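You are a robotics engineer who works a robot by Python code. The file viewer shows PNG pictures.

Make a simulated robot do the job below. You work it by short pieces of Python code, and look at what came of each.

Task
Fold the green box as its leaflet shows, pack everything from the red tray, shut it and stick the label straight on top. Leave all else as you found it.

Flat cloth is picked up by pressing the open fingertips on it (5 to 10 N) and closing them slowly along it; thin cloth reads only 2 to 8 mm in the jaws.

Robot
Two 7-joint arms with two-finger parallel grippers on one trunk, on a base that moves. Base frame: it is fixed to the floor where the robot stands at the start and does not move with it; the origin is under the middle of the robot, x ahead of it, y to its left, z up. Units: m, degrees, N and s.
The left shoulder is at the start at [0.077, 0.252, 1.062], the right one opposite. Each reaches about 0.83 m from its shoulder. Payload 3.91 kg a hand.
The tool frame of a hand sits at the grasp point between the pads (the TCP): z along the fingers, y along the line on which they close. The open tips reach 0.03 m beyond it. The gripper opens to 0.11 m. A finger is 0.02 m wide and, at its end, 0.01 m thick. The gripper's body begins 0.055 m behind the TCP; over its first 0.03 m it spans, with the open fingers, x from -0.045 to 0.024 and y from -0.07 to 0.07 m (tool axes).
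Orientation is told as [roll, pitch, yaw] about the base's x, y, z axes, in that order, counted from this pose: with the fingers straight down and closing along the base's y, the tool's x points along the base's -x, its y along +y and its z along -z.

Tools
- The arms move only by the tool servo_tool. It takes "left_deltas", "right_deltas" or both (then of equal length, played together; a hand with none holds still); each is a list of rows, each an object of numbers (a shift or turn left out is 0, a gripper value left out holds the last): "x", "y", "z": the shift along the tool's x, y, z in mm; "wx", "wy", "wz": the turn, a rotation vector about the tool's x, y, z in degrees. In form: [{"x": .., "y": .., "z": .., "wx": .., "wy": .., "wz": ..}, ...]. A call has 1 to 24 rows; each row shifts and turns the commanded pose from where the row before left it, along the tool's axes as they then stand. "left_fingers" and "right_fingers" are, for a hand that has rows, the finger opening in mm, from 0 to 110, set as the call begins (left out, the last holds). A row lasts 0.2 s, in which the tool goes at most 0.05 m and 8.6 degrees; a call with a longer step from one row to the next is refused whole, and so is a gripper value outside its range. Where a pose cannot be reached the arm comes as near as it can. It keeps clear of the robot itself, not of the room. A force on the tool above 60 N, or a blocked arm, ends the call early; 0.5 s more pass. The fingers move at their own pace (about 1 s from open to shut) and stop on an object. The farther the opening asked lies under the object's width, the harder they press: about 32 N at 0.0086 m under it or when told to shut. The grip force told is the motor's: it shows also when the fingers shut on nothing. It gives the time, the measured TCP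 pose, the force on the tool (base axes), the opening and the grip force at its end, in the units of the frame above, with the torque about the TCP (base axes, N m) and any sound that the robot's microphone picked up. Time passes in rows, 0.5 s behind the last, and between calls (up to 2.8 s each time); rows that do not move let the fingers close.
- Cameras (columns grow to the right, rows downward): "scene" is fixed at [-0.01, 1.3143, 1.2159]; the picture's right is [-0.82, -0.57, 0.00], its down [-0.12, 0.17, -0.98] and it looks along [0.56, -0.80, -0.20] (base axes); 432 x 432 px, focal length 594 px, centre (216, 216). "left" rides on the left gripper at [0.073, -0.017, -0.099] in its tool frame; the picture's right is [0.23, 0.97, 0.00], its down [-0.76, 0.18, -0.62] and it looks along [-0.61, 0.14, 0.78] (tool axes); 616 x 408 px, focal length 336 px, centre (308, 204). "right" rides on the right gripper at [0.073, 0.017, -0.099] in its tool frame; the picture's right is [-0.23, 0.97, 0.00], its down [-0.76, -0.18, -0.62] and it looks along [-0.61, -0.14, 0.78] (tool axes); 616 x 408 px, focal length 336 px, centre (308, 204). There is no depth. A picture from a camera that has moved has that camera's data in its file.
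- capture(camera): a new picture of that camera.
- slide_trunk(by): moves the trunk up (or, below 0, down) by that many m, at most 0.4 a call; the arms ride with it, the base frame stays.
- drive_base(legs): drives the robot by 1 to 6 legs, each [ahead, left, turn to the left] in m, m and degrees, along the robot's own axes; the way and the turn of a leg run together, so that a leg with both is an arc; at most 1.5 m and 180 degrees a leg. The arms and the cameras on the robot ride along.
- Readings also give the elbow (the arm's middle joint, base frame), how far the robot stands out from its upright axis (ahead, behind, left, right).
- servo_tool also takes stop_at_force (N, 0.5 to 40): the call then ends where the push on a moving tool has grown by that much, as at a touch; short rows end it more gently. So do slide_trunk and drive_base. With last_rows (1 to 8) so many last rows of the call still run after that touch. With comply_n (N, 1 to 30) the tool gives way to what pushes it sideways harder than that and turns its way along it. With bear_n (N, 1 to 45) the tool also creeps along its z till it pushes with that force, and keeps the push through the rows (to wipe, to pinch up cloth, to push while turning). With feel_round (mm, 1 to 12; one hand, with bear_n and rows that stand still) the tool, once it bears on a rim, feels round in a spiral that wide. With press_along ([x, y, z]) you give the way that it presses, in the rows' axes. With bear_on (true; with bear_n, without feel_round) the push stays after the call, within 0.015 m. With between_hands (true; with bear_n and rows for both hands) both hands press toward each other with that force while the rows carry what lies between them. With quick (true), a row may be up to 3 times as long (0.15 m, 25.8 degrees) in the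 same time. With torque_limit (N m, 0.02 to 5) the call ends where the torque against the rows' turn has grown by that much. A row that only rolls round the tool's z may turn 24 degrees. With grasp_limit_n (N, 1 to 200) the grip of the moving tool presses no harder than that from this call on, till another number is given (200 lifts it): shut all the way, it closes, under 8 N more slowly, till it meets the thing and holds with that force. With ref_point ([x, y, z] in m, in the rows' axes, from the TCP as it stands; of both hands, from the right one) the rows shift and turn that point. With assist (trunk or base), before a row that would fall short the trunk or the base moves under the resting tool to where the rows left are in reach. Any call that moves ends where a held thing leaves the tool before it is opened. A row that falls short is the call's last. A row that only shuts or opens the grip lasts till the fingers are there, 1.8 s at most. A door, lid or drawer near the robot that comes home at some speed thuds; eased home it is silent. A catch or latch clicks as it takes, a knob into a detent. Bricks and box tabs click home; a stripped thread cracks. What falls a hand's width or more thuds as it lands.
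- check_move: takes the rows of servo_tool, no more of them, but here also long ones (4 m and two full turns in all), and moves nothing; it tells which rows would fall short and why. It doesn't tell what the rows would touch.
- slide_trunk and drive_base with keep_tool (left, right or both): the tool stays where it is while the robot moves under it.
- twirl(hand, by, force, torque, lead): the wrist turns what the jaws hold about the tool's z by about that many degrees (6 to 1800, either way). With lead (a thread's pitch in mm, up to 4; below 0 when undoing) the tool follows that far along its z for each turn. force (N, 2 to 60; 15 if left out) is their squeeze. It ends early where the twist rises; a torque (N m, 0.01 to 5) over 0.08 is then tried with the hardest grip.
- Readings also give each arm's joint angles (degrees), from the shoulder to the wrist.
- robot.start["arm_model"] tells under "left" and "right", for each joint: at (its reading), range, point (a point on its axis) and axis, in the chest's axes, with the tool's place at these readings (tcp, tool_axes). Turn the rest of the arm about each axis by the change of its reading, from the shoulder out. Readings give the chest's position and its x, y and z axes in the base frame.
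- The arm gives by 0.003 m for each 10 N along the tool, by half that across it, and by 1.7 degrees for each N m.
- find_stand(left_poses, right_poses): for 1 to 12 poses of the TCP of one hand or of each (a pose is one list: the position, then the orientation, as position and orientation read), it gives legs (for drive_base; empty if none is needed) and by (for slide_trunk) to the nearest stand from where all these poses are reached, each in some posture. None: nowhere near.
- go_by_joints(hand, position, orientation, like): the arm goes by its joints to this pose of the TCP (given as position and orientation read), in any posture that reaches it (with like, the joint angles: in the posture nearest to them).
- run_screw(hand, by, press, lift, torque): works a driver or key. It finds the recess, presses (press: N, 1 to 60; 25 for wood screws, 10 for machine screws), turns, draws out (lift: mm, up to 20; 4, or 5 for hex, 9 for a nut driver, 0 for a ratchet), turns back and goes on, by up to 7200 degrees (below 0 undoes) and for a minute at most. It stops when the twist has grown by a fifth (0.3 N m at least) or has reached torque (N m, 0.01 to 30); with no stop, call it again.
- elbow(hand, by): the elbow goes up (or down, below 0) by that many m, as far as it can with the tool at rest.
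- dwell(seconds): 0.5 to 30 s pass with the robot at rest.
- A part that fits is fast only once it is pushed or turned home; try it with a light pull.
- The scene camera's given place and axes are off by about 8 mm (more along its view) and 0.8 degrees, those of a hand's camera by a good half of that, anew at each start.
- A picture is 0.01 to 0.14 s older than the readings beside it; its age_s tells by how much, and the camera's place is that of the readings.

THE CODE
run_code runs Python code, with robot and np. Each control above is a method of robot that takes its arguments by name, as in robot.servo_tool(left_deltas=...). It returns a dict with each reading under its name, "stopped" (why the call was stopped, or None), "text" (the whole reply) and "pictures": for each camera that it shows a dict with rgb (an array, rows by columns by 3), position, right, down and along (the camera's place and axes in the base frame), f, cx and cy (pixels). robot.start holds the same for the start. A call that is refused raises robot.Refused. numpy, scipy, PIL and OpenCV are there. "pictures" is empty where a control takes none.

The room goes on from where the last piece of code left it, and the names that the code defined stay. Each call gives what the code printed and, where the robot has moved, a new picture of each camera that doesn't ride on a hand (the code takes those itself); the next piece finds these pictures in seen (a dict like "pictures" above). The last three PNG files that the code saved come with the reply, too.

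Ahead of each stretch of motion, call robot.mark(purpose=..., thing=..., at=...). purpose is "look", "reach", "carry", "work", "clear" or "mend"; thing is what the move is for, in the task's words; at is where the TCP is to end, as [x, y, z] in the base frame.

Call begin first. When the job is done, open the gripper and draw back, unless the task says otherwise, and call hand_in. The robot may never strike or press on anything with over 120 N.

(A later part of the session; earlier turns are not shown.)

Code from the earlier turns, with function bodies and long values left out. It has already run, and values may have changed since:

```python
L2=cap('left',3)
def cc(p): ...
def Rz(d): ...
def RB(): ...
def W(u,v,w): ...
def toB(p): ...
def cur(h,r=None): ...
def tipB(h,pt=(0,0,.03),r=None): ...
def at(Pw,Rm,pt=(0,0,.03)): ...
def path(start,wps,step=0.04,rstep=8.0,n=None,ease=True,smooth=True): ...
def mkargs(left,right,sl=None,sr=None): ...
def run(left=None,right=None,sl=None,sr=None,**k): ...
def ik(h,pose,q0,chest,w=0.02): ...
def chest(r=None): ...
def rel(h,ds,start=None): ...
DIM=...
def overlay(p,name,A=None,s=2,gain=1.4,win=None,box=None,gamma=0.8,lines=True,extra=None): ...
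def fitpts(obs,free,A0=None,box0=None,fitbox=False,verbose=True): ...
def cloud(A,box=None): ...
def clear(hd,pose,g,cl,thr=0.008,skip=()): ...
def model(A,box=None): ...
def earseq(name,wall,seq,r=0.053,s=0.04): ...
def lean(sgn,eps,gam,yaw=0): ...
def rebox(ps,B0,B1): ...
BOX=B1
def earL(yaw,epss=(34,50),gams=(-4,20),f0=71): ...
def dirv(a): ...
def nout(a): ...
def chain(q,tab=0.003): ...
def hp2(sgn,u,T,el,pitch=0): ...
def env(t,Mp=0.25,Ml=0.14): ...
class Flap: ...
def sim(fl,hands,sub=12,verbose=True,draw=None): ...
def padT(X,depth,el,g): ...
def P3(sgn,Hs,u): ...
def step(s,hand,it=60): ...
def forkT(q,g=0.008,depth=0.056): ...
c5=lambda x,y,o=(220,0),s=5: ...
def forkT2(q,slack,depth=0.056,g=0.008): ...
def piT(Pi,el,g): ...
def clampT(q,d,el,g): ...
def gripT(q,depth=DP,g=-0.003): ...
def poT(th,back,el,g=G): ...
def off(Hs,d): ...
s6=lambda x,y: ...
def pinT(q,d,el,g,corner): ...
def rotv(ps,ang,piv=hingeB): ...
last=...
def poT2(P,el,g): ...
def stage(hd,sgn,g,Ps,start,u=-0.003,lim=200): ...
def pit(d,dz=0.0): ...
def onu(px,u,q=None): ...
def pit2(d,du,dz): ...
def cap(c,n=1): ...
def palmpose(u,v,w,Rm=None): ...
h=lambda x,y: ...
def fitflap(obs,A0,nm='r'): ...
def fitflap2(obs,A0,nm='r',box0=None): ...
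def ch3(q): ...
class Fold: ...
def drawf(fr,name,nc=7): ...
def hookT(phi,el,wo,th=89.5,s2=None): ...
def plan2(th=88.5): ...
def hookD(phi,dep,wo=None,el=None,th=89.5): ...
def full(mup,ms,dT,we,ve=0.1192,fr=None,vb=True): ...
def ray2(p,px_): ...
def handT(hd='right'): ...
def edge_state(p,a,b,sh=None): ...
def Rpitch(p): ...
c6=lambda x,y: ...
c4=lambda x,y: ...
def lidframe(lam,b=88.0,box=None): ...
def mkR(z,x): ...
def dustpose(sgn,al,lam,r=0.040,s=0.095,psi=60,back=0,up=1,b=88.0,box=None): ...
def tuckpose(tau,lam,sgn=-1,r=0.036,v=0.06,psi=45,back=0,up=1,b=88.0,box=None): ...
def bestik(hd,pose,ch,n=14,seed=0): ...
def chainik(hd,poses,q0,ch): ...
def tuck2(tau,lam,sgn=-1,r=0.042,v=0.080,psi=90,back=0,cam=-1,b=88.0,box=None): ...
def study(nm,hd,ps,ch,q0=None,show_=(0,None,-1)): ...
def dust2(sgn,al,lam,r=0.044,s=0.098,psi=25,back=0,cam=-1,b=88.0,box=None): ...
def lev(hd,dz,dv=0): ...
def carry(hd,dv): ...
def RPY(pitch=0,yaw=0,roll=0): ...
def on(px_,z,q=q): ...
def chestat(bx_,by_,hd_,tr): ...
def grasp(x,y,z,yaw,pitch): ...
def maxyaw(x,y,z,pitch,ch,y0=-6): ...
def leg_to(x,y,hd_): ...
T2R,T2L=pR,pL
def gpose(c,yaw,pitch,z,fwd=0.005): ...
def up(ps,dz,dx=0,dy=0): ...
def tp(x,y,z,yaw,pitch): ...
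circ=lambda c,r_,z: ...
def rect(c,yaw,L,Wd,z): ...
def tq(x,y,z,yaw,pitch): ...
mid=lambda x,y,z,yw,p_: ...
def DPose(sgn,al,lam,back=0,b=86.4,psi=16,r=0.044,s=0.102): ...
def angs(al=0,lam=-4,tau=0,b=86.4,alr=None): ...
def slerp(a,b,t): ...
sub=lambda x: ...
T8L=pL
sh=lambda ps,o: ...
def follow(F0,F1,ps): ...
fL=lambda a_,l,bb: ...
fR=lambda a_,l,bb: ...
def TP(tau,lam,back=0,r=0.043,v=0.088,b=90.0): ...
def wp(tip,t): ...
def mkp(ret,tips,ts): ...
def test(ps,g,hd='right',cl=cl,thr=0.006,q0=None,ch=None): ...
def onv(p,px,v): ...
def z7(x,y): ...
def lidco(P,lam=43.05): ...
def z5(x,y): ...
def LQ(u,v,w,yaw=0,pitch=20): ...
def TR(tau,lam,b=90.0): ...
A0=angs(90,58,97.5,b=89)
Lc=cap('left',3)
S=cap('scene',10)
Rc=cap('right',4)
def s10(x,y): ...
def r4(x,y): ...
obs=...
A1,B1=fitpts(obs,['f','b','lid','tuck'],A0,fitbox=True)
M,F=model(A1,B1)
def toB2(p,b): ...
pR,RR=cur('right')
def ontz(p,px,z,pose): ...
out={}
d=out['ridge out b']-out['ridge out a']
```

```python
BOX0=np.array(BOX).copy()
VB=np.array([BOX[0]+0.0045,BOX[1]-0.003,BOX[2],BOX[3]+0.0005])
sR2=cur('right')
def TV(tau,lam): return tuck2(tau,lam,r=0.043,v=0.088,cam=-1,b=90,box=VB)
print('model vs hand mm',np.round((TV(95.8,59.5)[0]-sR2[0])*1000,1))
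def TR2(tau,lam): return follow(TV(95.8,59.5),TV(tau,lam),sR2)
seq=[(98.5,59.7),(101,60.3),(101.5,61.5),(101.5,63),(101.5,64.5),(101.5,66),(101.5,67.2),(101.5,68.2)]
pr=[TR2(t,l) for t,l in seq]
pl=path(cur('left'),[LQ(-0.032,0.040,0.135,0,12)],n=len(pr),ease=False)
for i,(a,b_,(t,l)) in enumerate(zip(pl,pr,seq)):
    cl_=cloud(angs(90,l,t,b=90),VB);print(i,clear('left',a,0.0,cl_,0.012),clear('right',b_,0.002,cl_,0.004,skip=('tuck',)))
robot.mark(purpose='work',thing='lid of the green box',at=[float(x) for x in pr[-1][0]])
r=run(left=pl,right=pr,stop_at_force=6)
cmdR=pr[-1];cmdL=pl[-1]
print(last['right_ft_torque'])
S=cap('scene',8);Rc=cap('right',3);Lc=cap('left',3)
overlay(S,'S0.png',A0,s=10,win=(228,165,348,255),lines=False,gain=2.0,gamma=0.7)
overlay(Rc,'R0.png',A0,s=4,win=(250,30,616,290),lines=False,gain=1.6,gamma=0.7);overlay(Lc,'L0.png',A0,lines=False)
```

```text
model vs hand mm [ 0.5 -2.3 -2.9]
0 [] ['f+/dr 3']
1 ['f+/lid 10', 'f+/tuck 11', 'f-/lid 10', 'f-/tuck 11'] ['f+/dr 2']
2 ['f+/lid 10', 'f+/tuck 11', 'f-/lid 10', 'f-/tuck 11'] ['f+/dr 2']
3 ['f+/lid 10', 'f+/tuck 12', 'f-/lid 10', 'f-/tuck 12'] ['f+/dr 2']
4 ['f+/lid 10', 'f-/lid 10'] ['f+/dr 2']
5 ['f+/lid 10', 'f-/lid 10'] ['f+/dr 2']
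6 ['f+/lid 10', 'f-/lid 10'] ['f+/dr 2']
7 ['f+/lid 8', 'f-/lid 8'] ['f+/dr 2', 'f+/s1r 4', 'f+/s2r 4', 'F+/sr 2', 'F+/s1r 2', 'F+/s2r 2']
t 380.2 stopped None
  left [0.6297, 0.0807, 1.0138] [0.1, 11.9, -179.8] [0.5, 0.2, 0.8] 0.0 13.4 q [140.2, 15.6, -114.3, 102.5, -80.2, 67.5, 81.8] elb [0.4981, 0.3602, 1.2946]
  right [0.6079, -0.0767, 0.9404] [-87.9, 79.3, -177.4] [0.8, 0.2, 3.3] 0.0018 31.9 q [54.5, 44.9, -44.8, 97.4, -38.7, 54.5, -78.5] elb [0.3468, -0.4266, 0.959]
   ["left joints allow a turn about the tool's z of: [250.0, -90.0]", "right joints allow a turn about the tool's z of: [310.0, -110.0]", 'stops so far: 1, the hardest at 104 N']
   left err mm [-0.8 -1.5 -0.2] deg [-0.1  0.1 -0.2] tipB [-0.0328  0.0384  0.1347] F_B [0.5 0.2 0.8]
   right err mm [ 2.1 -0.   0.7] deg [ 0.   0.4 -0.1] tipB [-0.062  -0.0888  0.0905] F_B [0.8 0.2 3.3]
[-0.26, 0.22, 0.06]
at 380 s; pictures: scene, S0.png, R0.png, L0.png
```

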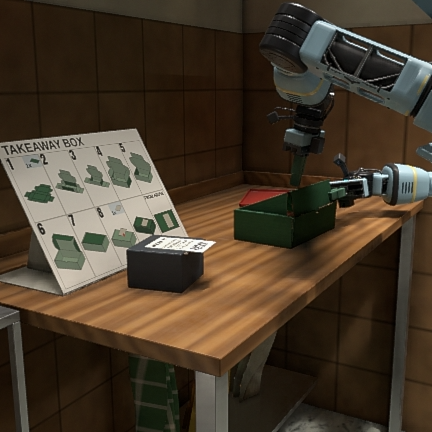

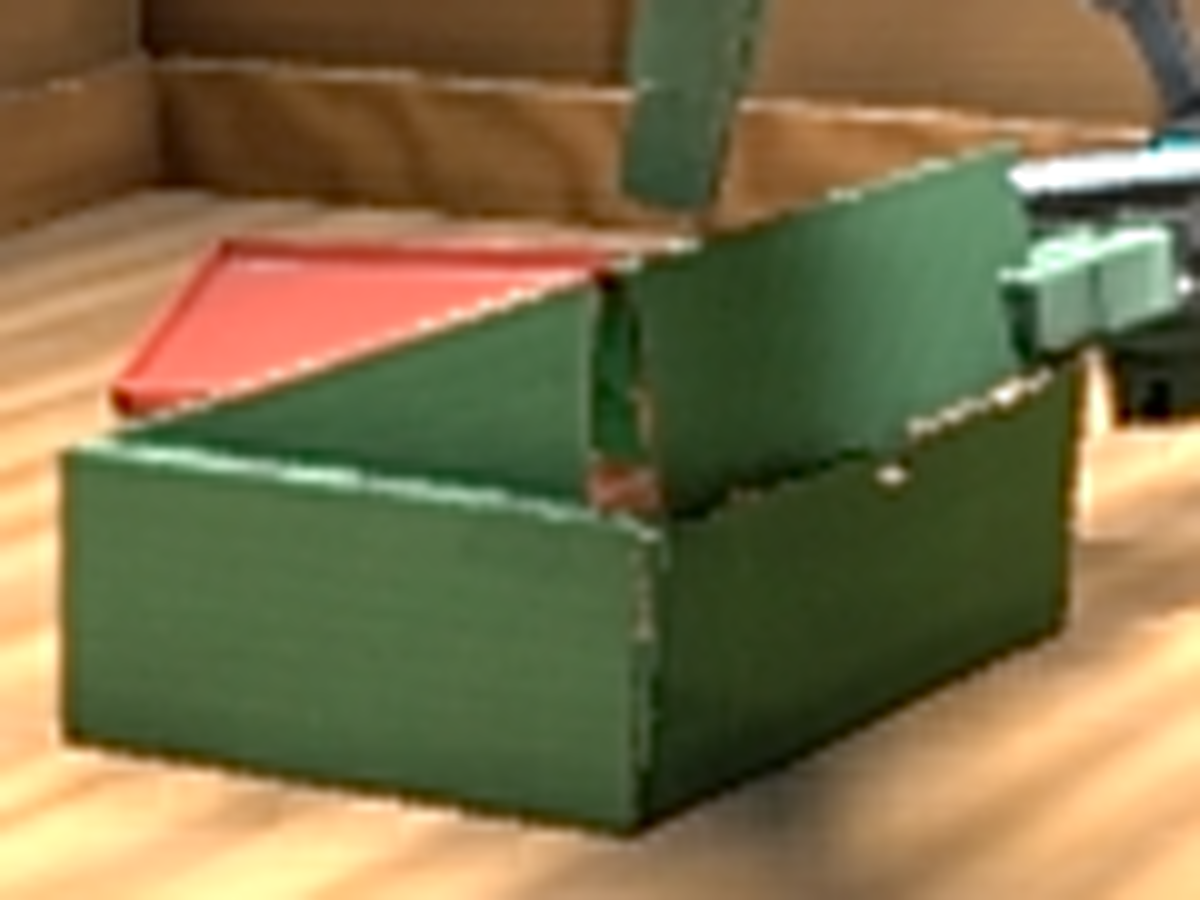

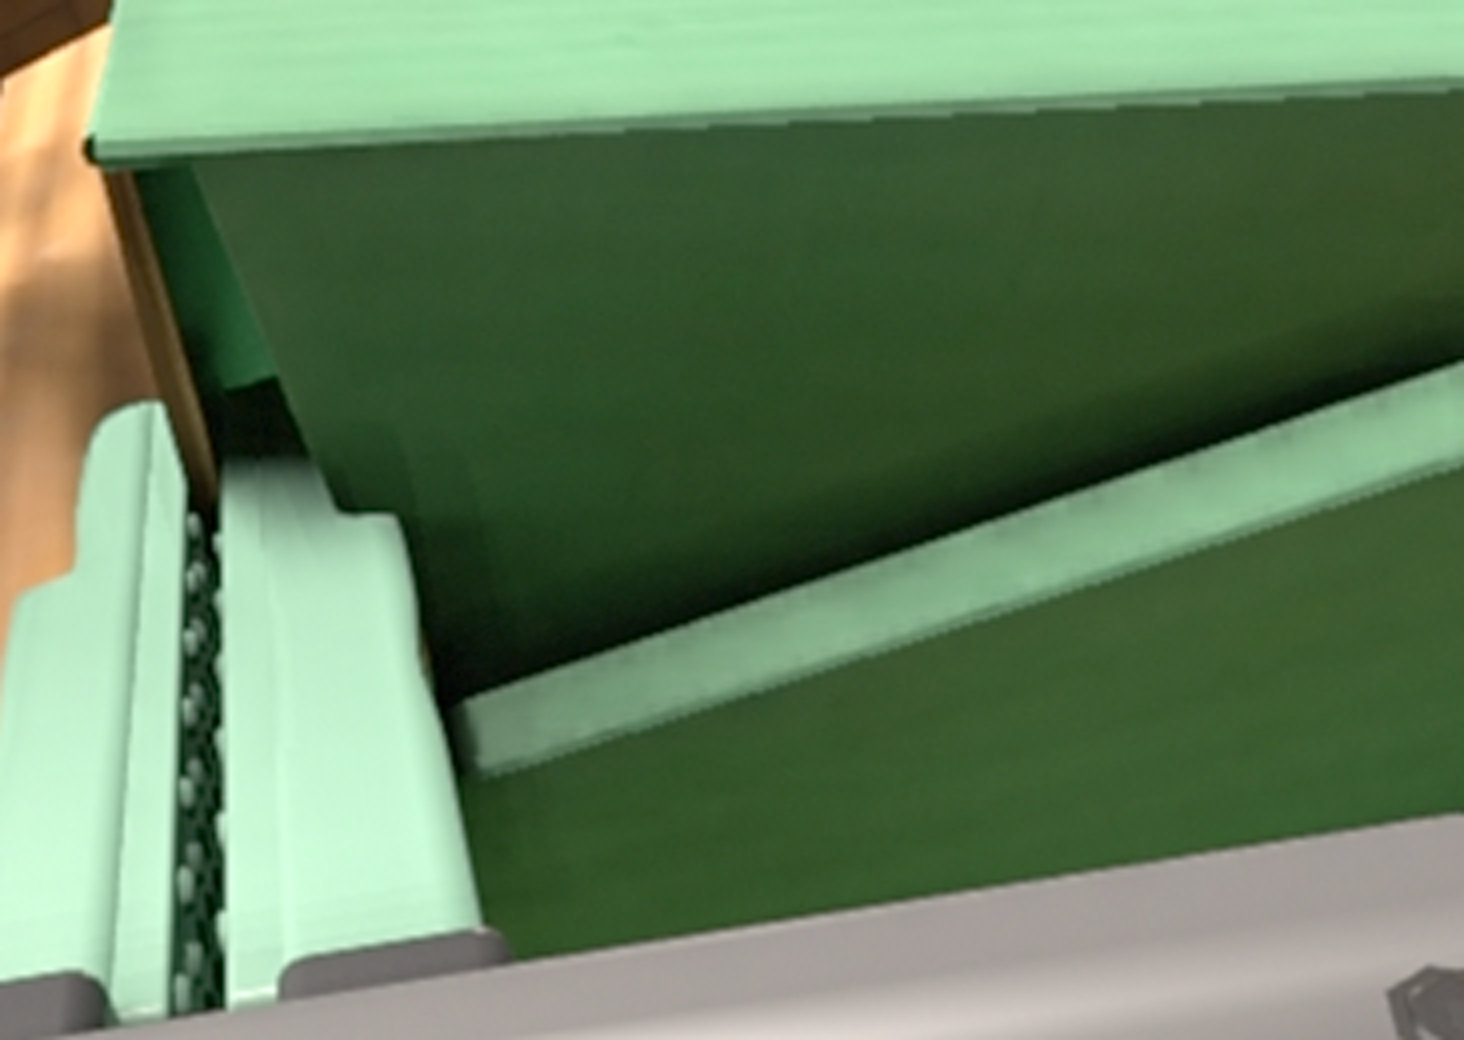

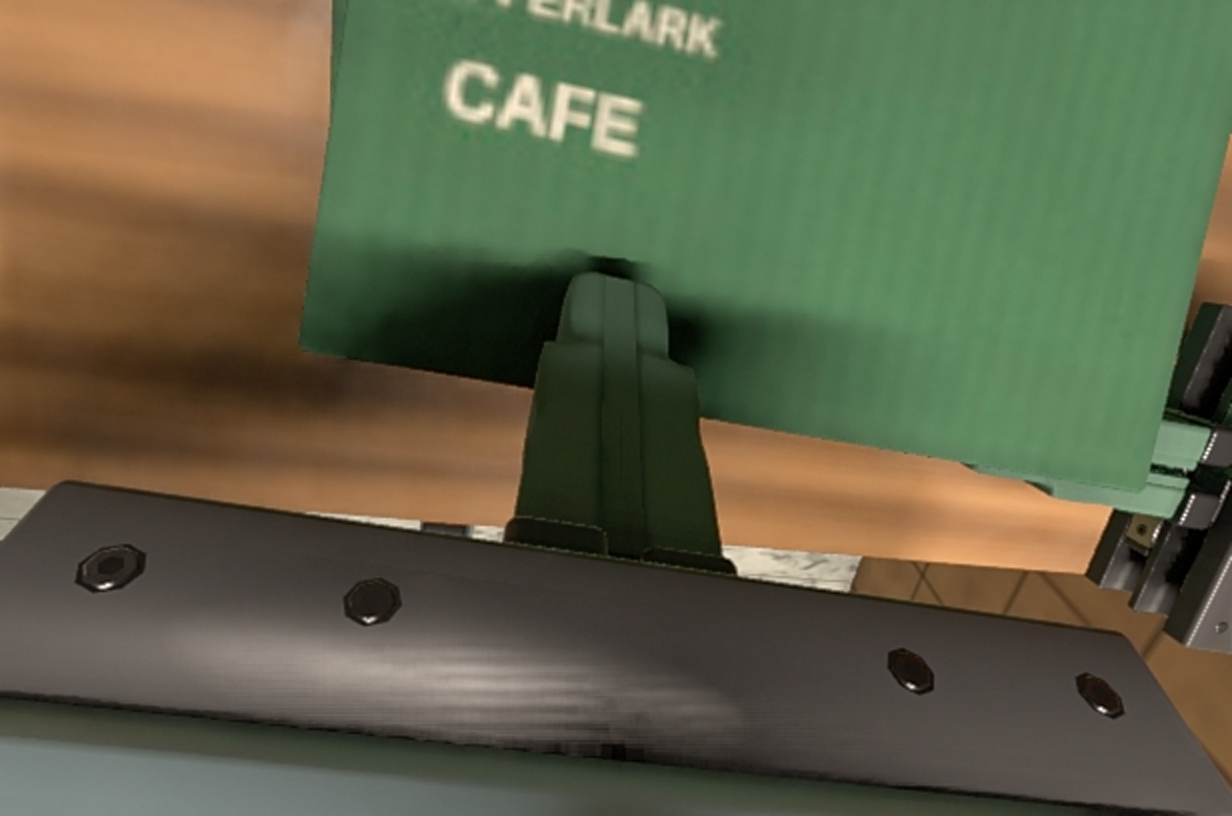

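```python
sR3=cur('right')
def TR3(tau,lam): return follow(TV(101.5,68.2),TV(tau,lam),sR3)
pr=[TR3(101,68.6),TR3(99.5,69.0),TR3(97.5,69.2),TR3(97.5,69.2)]
pl=rel('left',[(-0.3,0,-3.5),(-0.3,0,-3),(-0.2,0,-2),(0,0,-1.5)])
robot.mark(purpose='work',thing='lid of the green box',at=[float(x) for x in pl[-1][0]])
r=run(left=pl,right=pr,stop_at_force=6)
print(last['right_ft_torque'])
S=cap('scene',8);Rc=cap('right',3)
overlay(S,'S0.png',A0,s=10,win=(228,165,348,255),lines=False,gain=2.0,gamma=0.7)
overlay(Rc,'R0.png',A0,s=4,win=(250,30,616,290),lines=False,gain=1.6,gamma=0.7)
```

```text
t 381.6 stopped stopped in row 4 (left hand): the force on the tool changed by as much as was asked; the commanded pose now lies on the row's line, as far along as the tool got
  left [0.6295, 0.0805, 1.0087] [0.1, 12.0, -179.8] [0.2, -0.2, 1.7] 0.0 13.2 q [139.6, 15.5, -114.6, 102.6, -80.9, 67.0, 82.3] elb [0.5001, 0.3571, 1.2931]
  right [0.6064, -0.0744, 0.9401] [-88.4, 77.8, -178.1] [-0.7, -0.8, 2.7] 0.0017 32.3 q [55.1, 45.8, -46.3, 97.9, -37.3, 53.3, -78.0] elb [0.3486, -0.4327, 0.96]
   ["left joints allow a turn about the tool's z of: [250.0, -90.0]", "right joints allow a turn about the tool's z of: [310.0, -110.0]", 'stops so far: 1, the hardest at 104 N', "stopped in row 4 (left hand): the force on the tool changed by as much as was asked; the commanded pose now lies on the row's line, as far along as the tool got"]
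   left err mm [ 0.6 -0.2  4.9] deg [ 0.  -0.1  0. ] tipB [-0.033   0.0382  0.1297] F_B [ 0.2 -0.2  1.7]
   right err mm [1.5 2.3 1.7] deg [ 0.1 -1.5 -0.2] tipB [-0.0634 -0.0865  0.0902] F_B [-0.7 -0.8  2.7]
[-0.02, 0.17, -0.08]
at 382 s; pictures: scene, S0.png, R0.png
```

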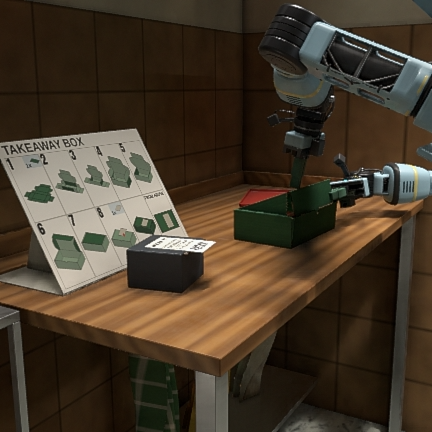

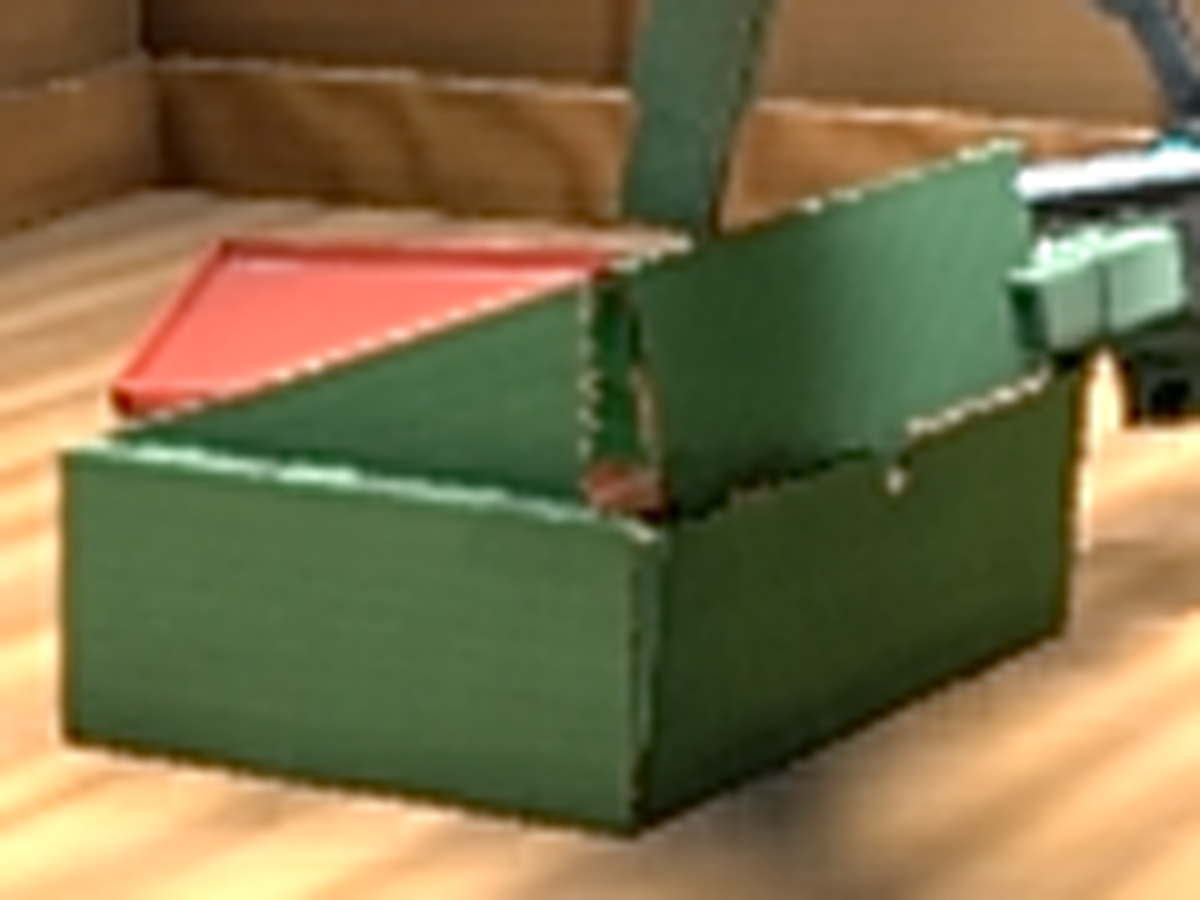

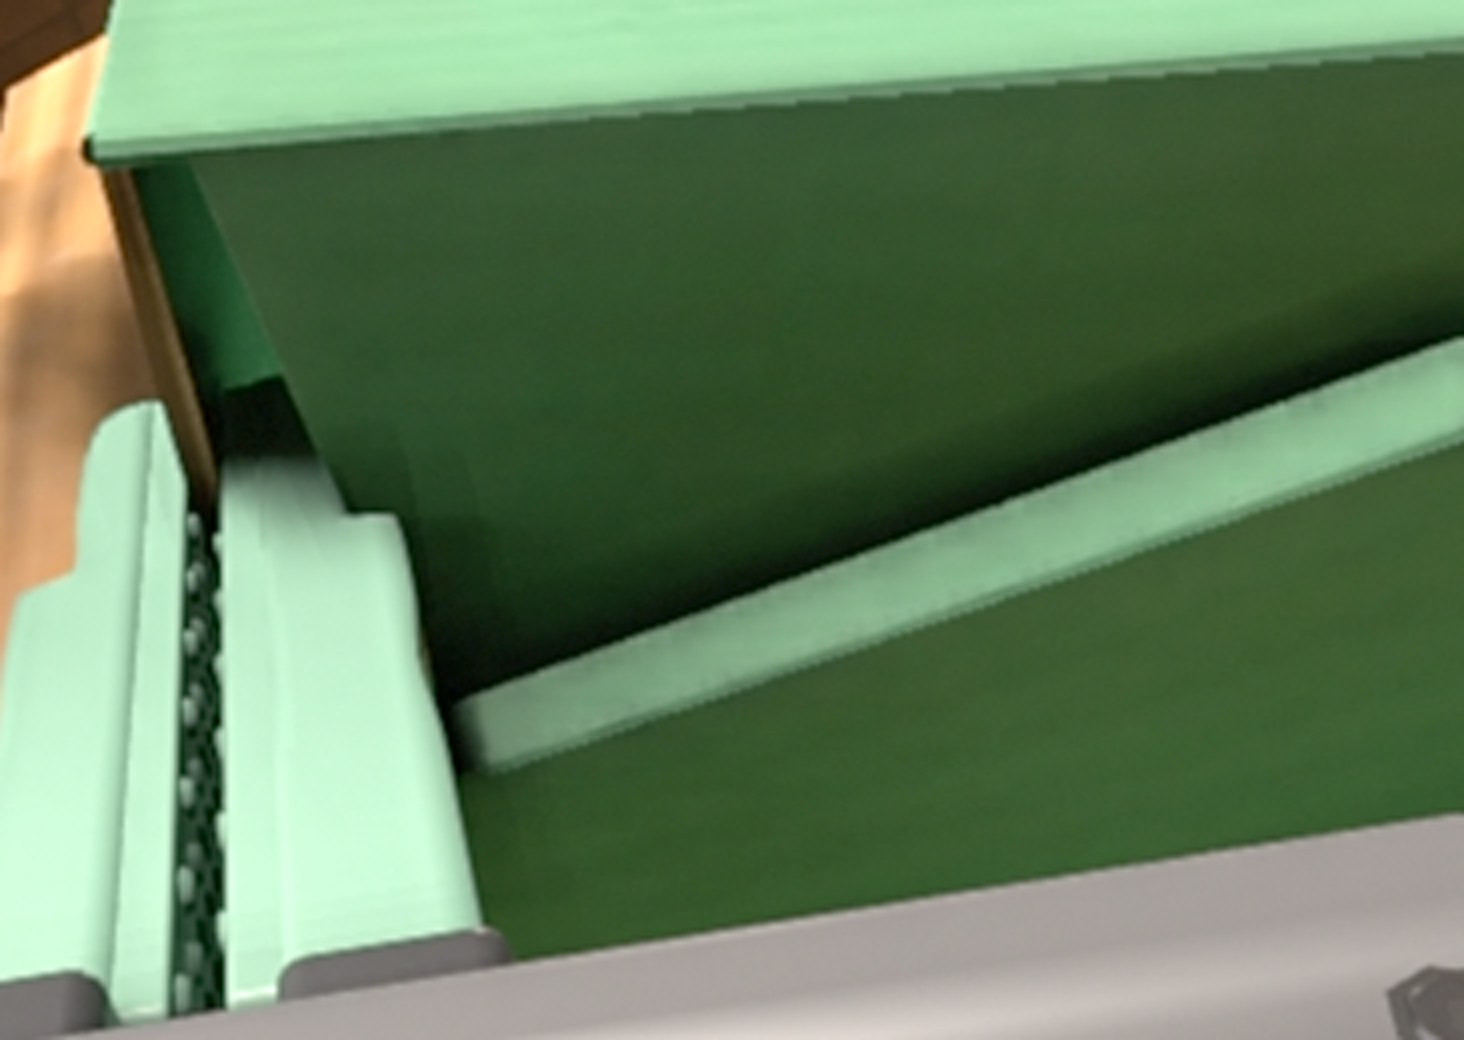

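```python
print(last['text'][-900:])
def HP(P,yaw,pitch,camside):
    "tip point P, hand nearly level, jaws vertical; camside +1 camera to the left"
    z=Rz(yaw)@np.array([np.cos(np.radians(pitch)),0,-np.sin(np.radians(pitch))]);x=Rz(yaw)@np.array([0,camside,0.])
    return at(P,mkR(z,x))
nm=np.array([0.605,0.462,0.9245]);dl=Rz(17)@[1,0,0]
for side in (1,-1):
  for dx in (0,-0.06,-0.12):
    ch=(chest()[0]+[dx,0,0],chest()[1])
    wp=[HP(nm-dl*0.03+[0,0,.0],17,4,side),HP(nm+dl*0.018,17,4,side),HP(nm+dl*0.018+[0,0,.04],17,4,side),HP(W(-0.036,-0.02,0.12),0.4,6,side),HP(W(-0.036,-0.02,0.089),0.4,7,side),HP(W(-0.08,-0.02,0.095),0.4,7,side)]
    ps_=[wp[0]]+path(wp[0],wp[1:],step=0.04)
    study('side %d dx %.2f'%(side,dx),'left',ps_,ch,show_=(0,2,None,-1))
```

```text
1, 1.2931]
right_position: [0.6064, -0.0744, 0.9401]
right_orientation: [-88.4, 77.8, -178.1]
right_contact_force: [-0.7, -0.8, 2.7]
right_ft_torque: [-0.02, 0.17, -0.08]
right_opening: 0.0017
right_finger_force: 32.3
right_joint angles: [55.1, 45.8, -46.3, 97.9, -37.3, 53.3, -78.0]
right_elbow: [0.3486, -0.4327, 0.96]
left joints allow a turn about the tool's z of: [250.0, -90.0]
right joints allow a turn about the tool's z of: [310.0, -110.0]
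trunk travel left (down, up): [-0.425, 0.09]
robot x, y, heading: [0.1401, 0.0438, 0.4]
stands out: [0.562, 0.28, 0.38, 0.557]
chest position: [0.1804, 0.0432, 1.171]
chest axes: [[0.9124, 0.0046, -0.4092], [-0.005, 1.0, 0.0], [0.4092, 0.0021, 0.9125]]
stops so far: 1, the hardest at 104 N
stopped in row 4 (left hand): the force on the tool changed by as much as was asked; the commanded pose now lies on the row's line, as far along as the tool got
side 1 dx 0.00 margin -0
    [ 104.   79. -136.  136.  -44.  -88.   33.] 0.0 [0.28 0.62 1.13]
    [ 107.   76. -133.  130.  -39.  -82.   35.] 0.0 [0.29 0.61 1.13]
    [ 103.   44. -120.  138.  -24. -108.   20.] 0.0 [0.45 0.51 1.1 ]
    [  82.    7. -103.  119.  -29. -115.    1.] 0.0 [0.48 0.31 0.98]
side 1 dx -0.06 margin 6
    [  99.   74. -123.  128.  -37.  -82.   32.] 0.0 [0.24 0.61 1.12]
    [ 102.   71. -121.  121.  -33.  -76.   33.] 0.0 [0.26 0.6  1.12]
    [ 102.   44. -113.  128.  -20.  -97.   19.] 0.0 [0.39 0.51 1.1 ]
    [  95.    7. -108.  112.  -15. -109.   14.] 0.0 [0.45 0.31 1.04]
side 1 dx -0.12 margin 17
    [  99.   69. -116.  119.  -31.  -76.   31.] 0.0 [0.21 0.6  1.11]
    [ 100.   65. -115.  110.  -29.  -70.   33.] 0.0 [0.23 0.59 1.11]
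    [ 102.   42. -109.  117.  -17.  -88.   19.] 0.0 [0.34 0.5  1.1 ]
    [  97.    8. -106.  103.  -13.  -98.   15.] 0.0 [0.39 0.32 1.05]
side -1 dx 0.00 margin 4
    [ -7.  23.  10. 136. -31. -33. 144.] 0.0 [0.06 0.43 0.89]
    [  2.  27.   8. 130. -28. -35. 143.] 0.0 [0.11 0.45 0.88]
    [ 16.  12. -24. 138. -42. -55. 129.] 0.0 [0.18 0.35 0.83]
    [ 17.  -9. -51. 119. -69. -57. 135.] 0.0 [0.17 0.22 0.84]
side -1 dx -0.06 margin -0
    [  7.  49. -10. 128. -40. -51. 172.] 0.0 [0.1  0.54 0.94]
    [ 17.  49. -13. 121. -36. -48. 170.] 0.0 [0.14 0.54 0.94]
    [ 36.  28. -37. 128. -38. -67. 148.] 0.0 [0.22 0.44 0.87]
    [ 40.   1. -59. 112. -55. -73. 147.] 0.0 [0.25 0.27 0.85]
side -1 dx -0.12 margin -0
    [ 23.  50. -20. 119. -36. -52. 172.] 0.0 [0.1  0.54 0.94]
    [ 31.  48. -22. 110. -33. -47. 170.] 0.0 [0.13 0.53 0.94]
    [ 46.  28. -40. 118. -34. -65. 152.] 0.0 [0.21 0.44 0.89]
    [ 50.   1. -58. 103. -48. -71. 151.] 0.0 [0.24 0.28 0.87]
at 382 s; pictures: none, as the robot has not moved
```

```python
for dy_ in (-15,-22,-30):
    side=1;ch=chest();hz=Rz(17+dy_)@[1,0,0];P=nm+dl*0.015
    wp=[HP(P-hz*0.045,17+dy_,4,side),HP(P,17+dy_,4,side),HP(P+[0,0,.04],17+dy_,4,side),HP(W(-0.036,-0.02,0.12),0.4+dy_,6,side),HP(W(-0.036,-0.02,0.089),0.4+dy_,7,side),HP(W(-0.036,-0.02,0.095)-Rz(dy_)@[0.04,0,0],0.4+dy_,7,side)]
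    ps_=[wp[0]]+path(wp[0],wp[1:],step=0.04)
    study('dyaw %d'%dy_,'left',ps_,ch,show_=(0,2,None,-2,-1))
for yaw in (0,30,60,90):
  for pitch in (0,15):
    p_=tq(*W(0.04,-0.02,0.076),yaw,pitch);o=bestik('right',p_,chest(),n=10)
    q,e,er,el=ik('right',p_,np.array(last['right_joint angles'],float),chest())
    print(yaw,pitch,np.round(q),round(e,3),np.round(el,2))
```

```text
dyaw -15 margin 3
    [ 114.   94. -143.  132.  -61.  -59.   41.] 0.0 [0.19 0.63 1.14]
    [ 116.   87. -141.  127.  -55.  -59.   42.] 0.0 [0.24 0.63 1.14]
    [ 108.   50. -127.  140.  -31.  -90.   22.] 0.0 [0.43 0.53 1.12]
    [  99.   15. -116.  123.  -20.  -99.   17.] 0.0 [0.51 0.36 1.06]
    [  98.   15. -117.  127.  -21. -103.   16.] 0.0 [0.51 0.36 1.06]
dyaw -22 margin 4
    [ 103.   97. -131.  128.  -72.  -49.   50.] 0.0 [0.17 0.63 1.15]
    [ 105.   90. -128.  124.  -65.  -49.   49.] 0.0 [0.21 0.63 1.14]
    [ 103.   58. -120.  140.  -36.  -75.   19.] 0.0 [0.39 0.56 1.11]
    [  95.   22. -113.  126.  -26.  -88.   12.] 0.0 [0.5  0.4  1.05]
    [  95.   23. -114.  130.  -27.  -91.   11.] 0.0 [0.49 0.4  1.05]
dyaw -30 margin 6
    [ 114.  101. -137.  123.  -89.  -38.   66.] 0.0 [0.15 0.63 1.14]
    [ 116.   93. -137.  119.  -80.  -40.   62.] 0.0 [0.2  0.63 1.14]
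    [ 111.   62. -129.  138.  -42.  -63.   25.] 0.0 [0.37 0.58 1.13]
    [ 102.   25. -119.  127.  -27.  -78.   19.] 0.0 [0.5  0.42 1.08]
    [ 102.   27. -120.  131.  -29.  -81.   17.] 0.0 [0.49 0.42 1.08]
0 0 [108.   9. -84.  70. -97.  93.  60.] 0.0 [ 0.53 -0.23  1.13]
0 15 [  95.   11.  -68.   86. -124.  100.   66.] 0.0 [ 0.52 -0.25  1.07]
30 0 [109.   9. -85.  70. -96.  92.  31.] 0.0 [ 0.53 -0.23  1.14]
30 15 [  97.   16.  -71.   88. -116.   91.   36.] 0.0 [ 0.52 -0.27  1.08]
60 0 [110.   9. -86.  70. -95.  92.   1.] 0.0 [ 0.53 -0.23  1.14]
60 15 [ 101.   19.  -75.   84. -105.   84.    3.] 0.0 [ 0.52 -0.29  1.1 ]
90 0 [110.   9. -86.  70. -95.  91. -29.] 0.0 [ 0.53 -0.23  1.14]
90 15 [105.  18. -79.  77. -93.  83. -32.] 0.0 [ 0.52 -0.28  1.11]
at 382 s; pictures: none, as the robot has not moved
```

```python
def RQ(u,v,w,yaw=0,pitch=0): return tq(*W(u,v,w),yaw+0.4,pitch)
pr=rel('right',[(-1.5,0,1.5),(0,-10,0.5),(0,-22,0),(0,-18,2)])
pr+=path(pr[-1],[RQ(-0.035,-0.16,0.125,72,52)],ease=False)
pl=rel('left',[(0,0,-2),(0,0,-1)])
test(pr,0.009,'right',cloud(angs(90,68.5,96,b=90),VB))
print(robot.check_move(**mkargs(pl,pr))['text'])
robot.mark(purpose='clear',thing='tuck flap of the green box',at=[float(x) for x in pr[-1][0]])
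r=run(left=pl,right=pr,right_fingers=9)
S=cap('scene',8);Rc=cap('right',3)
overlay(S,'S0.png',A0,s=10,win=(228,165,348,255),lines=False,gain=2.0,gamma=0.7)
overlay(Rc,'R0.png',A0,s=2,lines=False,gain=1.6,gamma=0.7)
```

```text
0 [-0.065 -0.086  0.092] [ 55.  46. -46.  98. -37.  53. -78.] 0.0 [ 0.35 -0.43  0.96] ['f+/tuck 5', 'f+/dr -1', 'f+/s1r 5', 'f+/s2r 5', 'f-/tuck 3', 'F+/dr 4', 'F+/sr 3', 'F+/s1r 3', 'F+/s2r 3']
1 [-0.065 -0.096  0.092] [ 55.  47. -46.  98. -37.  54. -78.] 0.0 [ 0.34 -0.44  0.96] ['f+/tuck 5', 'f+/dr -1', 'f+/sr 5', 'f+/s1r 5', 'f+/s2r 5', 'f-/tuck 3', 'F+/sr 4', 'F+/s1r 4']
2 [-0.065 -0.118  0.092] [ 54.  49. -44.  97. -35.  57. -80.] 0.0 [ 0.34 -0.44  0.97] ['f+/dr 6', 'f+/sr 5', 'f+/s1r 5', 'f+/s2r 5']
3 [-0.065 -0.136  0.094] [ 53.  50. -43.  96. -33.  59. -80.] 0.0 [ 0.33 -0.45  0.97] []
4 [-0.06  -0.139  0.099] [ 56.  54. -45. 100. -38.  55. -75.] 0.0 [ 0.33 -0.46  0.99] []
5 [-0.055 -0.143  0.104] [ 60.  57. -47. 104. -45.  51. -68.] 0.0 [ 0.34 -0.48  1.01] []
6 [-0.05  -0.146  0.109] [ 65.  60. -50. 107. -52.  48. -60.] 0.0 [ 0.34 -0.48  1.03] []
7 [-0.045 -0.151  0.114] [ 70.  61. -53. 110. -61.  47. -51.] 0.0 [ 0.34 -0.49  1.05] []
8 [-0.04  -0.155  0.119] [ 75.  62. -55. 113. -70.  48. -41.] 0.0 [ 0.35 -0.49  1.06] []
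9 [-0.035 -0.16   0.125] [ 80.  62. -57. 115. -79.  51. -32.] 0.0 [ 0.36 -0.49  1.08] []
every row is in reach
t 384.0 stopped None
  left [0.6303, 0.0807, 1.0075] [0.2, 11.9, -179.8] [-0.2, -0.2, 6.3] 0.0 12.9 q [139.5, 15.5, -114.6, 102.6, -81.0, 66.9, 82.3] elb [0.4993, 0.3597, 1.2946]
  right [0.6276, -0.1425, 0.9926] [0.5, 51.9, -107.2] [0.1, 0.4, -0.4] 0.0097 0.1 q [80.3, 62.8, -58.3, 115.8, -78.5, 50.4, -31.9] elb [0.3603, -0.4944, 1.0825]
   ["left joints allow a turn about the tool's z of: [250.0, -90.0]", "right joints allow a turn about the tool's z of: [210.0, -140.0]", 'stops so far: 1, the hardest at 104 N']
   left err mm [0.8 0.2 1.8] deg [-0.1  0.1 -0. ] tipB [-0.0322  0.0383  0.1284] F_B [-0.2 -0.2  6.3]
   right err mm [-0.4 -2.2 -0.6] deg [-0.2 -0.3  0. ] tipB [-0.0353 -0.1623  0.1244] F_B [ 0.1  0.4 -0.4]
at 384 s; pictures: scene, S0.png, R0.png
```

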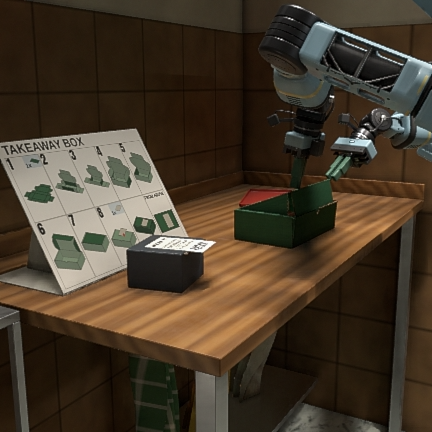

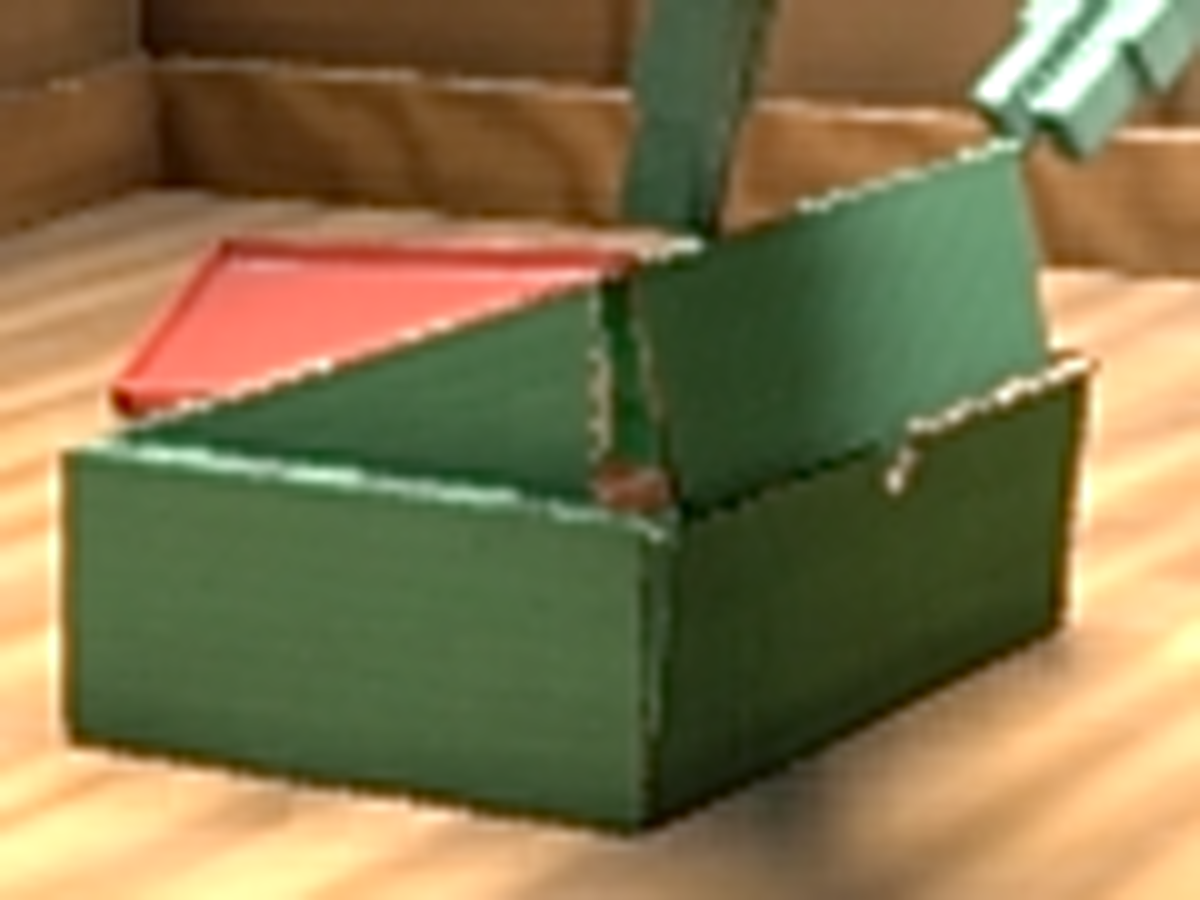

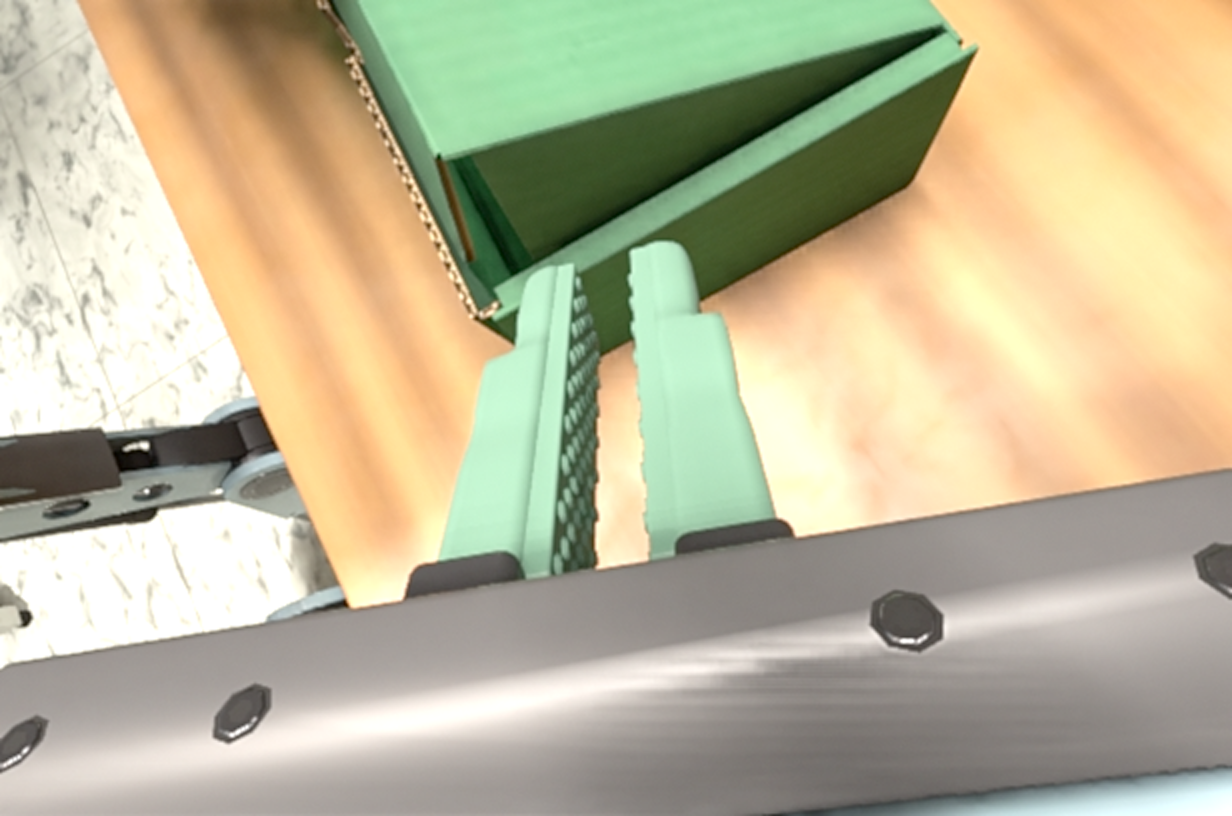

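```python
p0,RL=cur('left');t0=tipB('left');hg=np.array([0.083,0.0746]);c0=np.array([t0[0]-0.0098,t0[2]-0.002])-hg
pl=[]
for a in [2,4.5,7,9.5,12,14.5,17,19,20.5,22,23,24,25,26,27]:
    a=np.radians(a);c=np.array([c0[0]*np.cos(a)-c0[1]*np.sin(a),c0[0]*np.sin(a)+c0[1]*np.cos(a)]);d=c-c0
    pl.append((p0+RB()@[d[0],0,d[1]],RL))
print(toB(pl[-1][0]+RL@[0,0,.03]))
robot.mark(purpose='work',thing='lid of the green box',at=[float(x) for x in pl[10][0]])
r=run(left=pl,stop_at_force=12)
S=cap('scene',8);Rc=cap('right',3);Lc=cap('left',3)
overlay(S,'S0.png',A0,s=10,win=(228,165,348,255),lines=False,gain=2.0,gamma=0.7)
overlay(Rc,'R0.png',A0,s=3,win=(120,0,520,220),lines=False,gain=1.2,gamma=0.8);overlay(Lc,'L0.png',A0,lines=False)
```

```text
[-0.0422  0.0383  0.066 ]
t 387.6 stopped stopped in row 15 (left hand): the force on the tool changed by as much as was asked; the commanded pose now lies on the row's line, as far along as the tool got
  left [0.6191, 0.0806, 0.9526] [0.1, 11.9, -179.9] [-0.7, 0.1, 1.5] 0.0 12.9 q [134.8, 14.4, -118.0, 104.9, -87.8, 63.0, 87.6] elb [0.5125, 0.353, 1.2659]
  right [0.6275, -0.1424, 0.9931] [0.6, 52.1, -107.1] [-0.2, 0.0, -0.4] 0.0097 0.1 q [80.3, 62.9, -58.2, 115.8, -78.3, 50.5, -32.1] elb [0.3559, -0.4923, 1.0807]
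   ["left joints allow a turn about the tool's z of: [260.0, -80.0]", 'stops so far: 1, the hardest at 104 N', "stopped in row 15 (left hand): the force on the tool changed by as much as was asked; the commanded pose now lies on the row's line, as far along as the tool got"]
   left err mm [-1.3 -0.   7.5] deg [ 0.1  0.  -0.1] tipB [-0.0434  0.0384  0.0735] F_B [-0.7  0.1  1.5]
at 388 s; pictures: scene, S0.png, R0.png, L0.png
```

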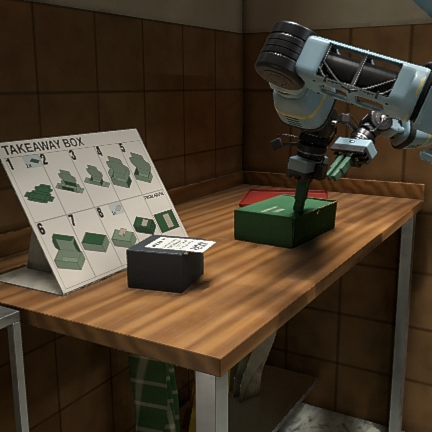

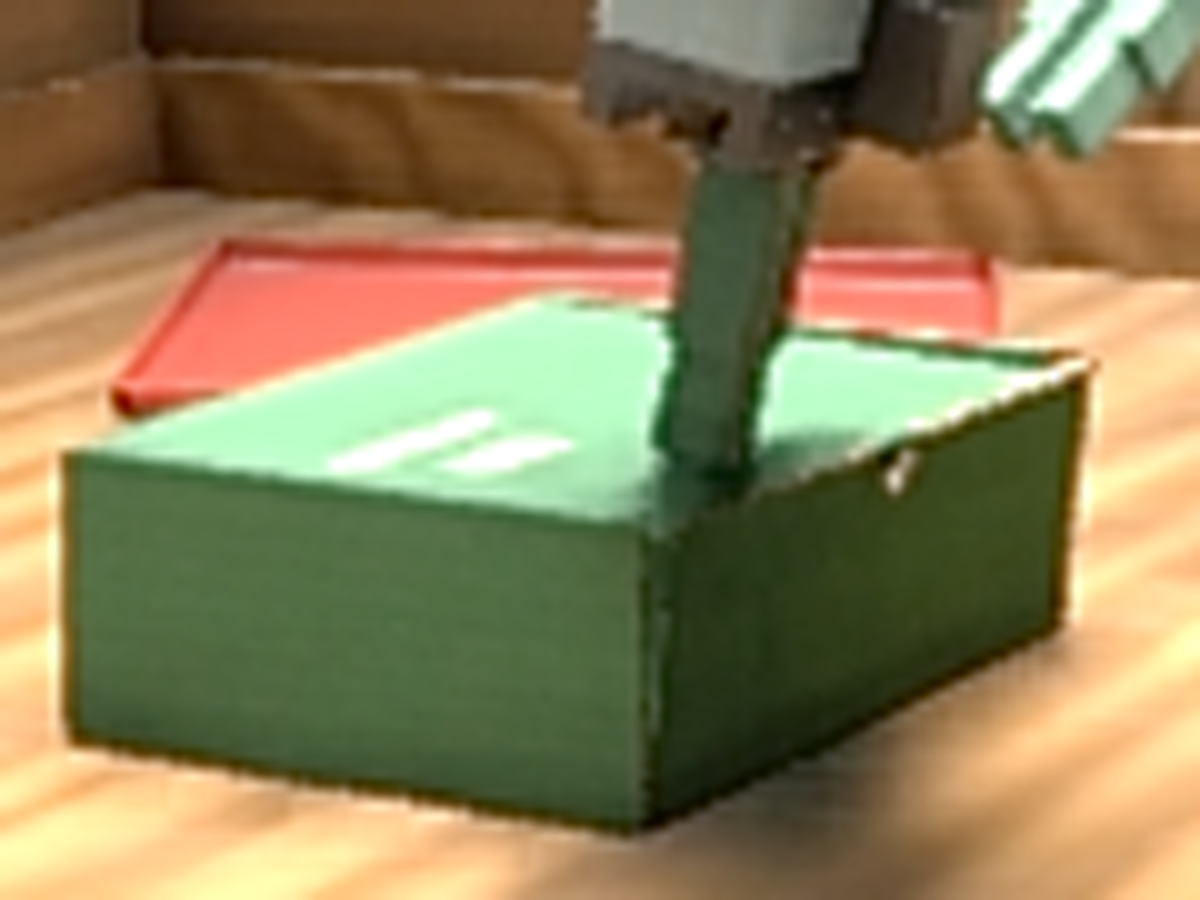

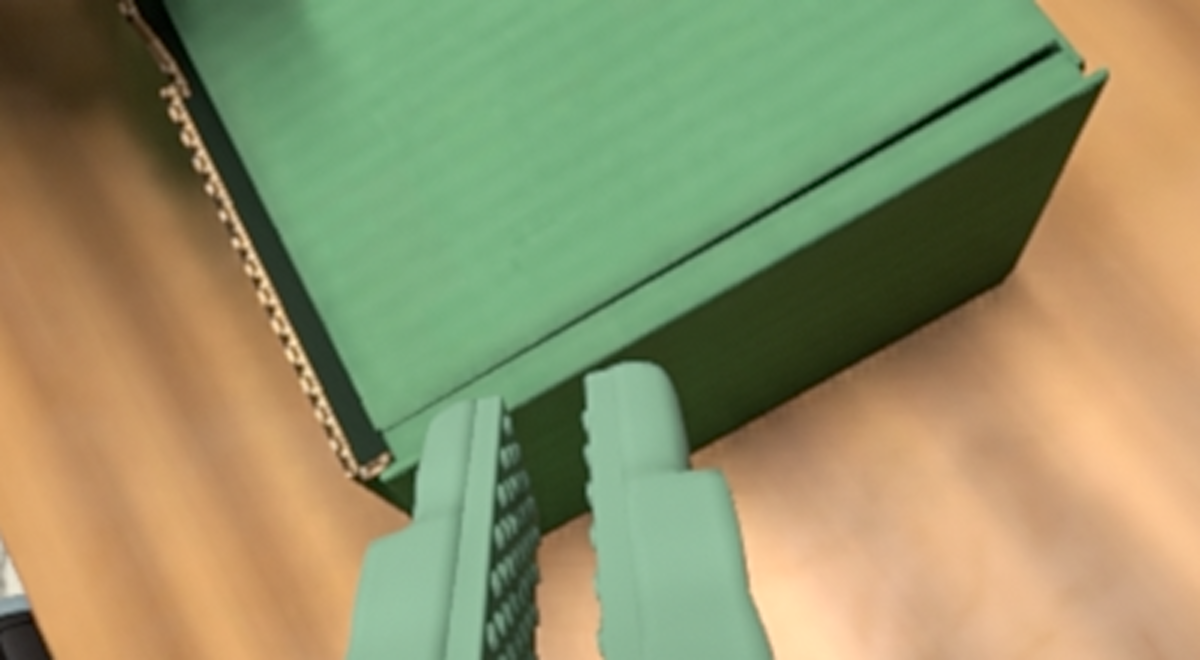

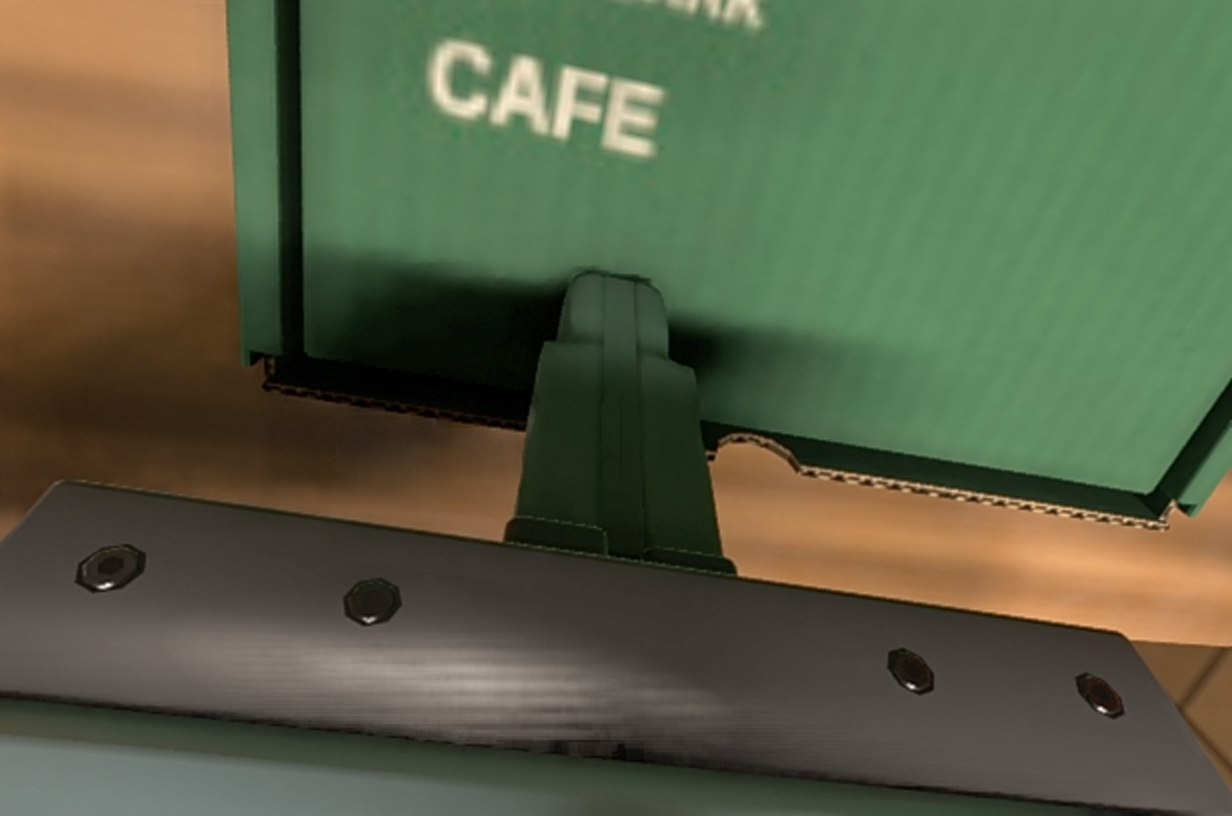

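```python
overlay(L2,'a.png',A0,s=2,lines=False,gain=1.1,gamma=0.9)
overlay(T8L,'b.png',A0,s=2,lines=False,gain=1.1,gamma=0.9)
overlay(T2L,'c.png',A0,s=2,lines=False,gain=1.1,gamma=0.9)
```

```text
at 388 s; pictures: a.png, b.png, c.png
```

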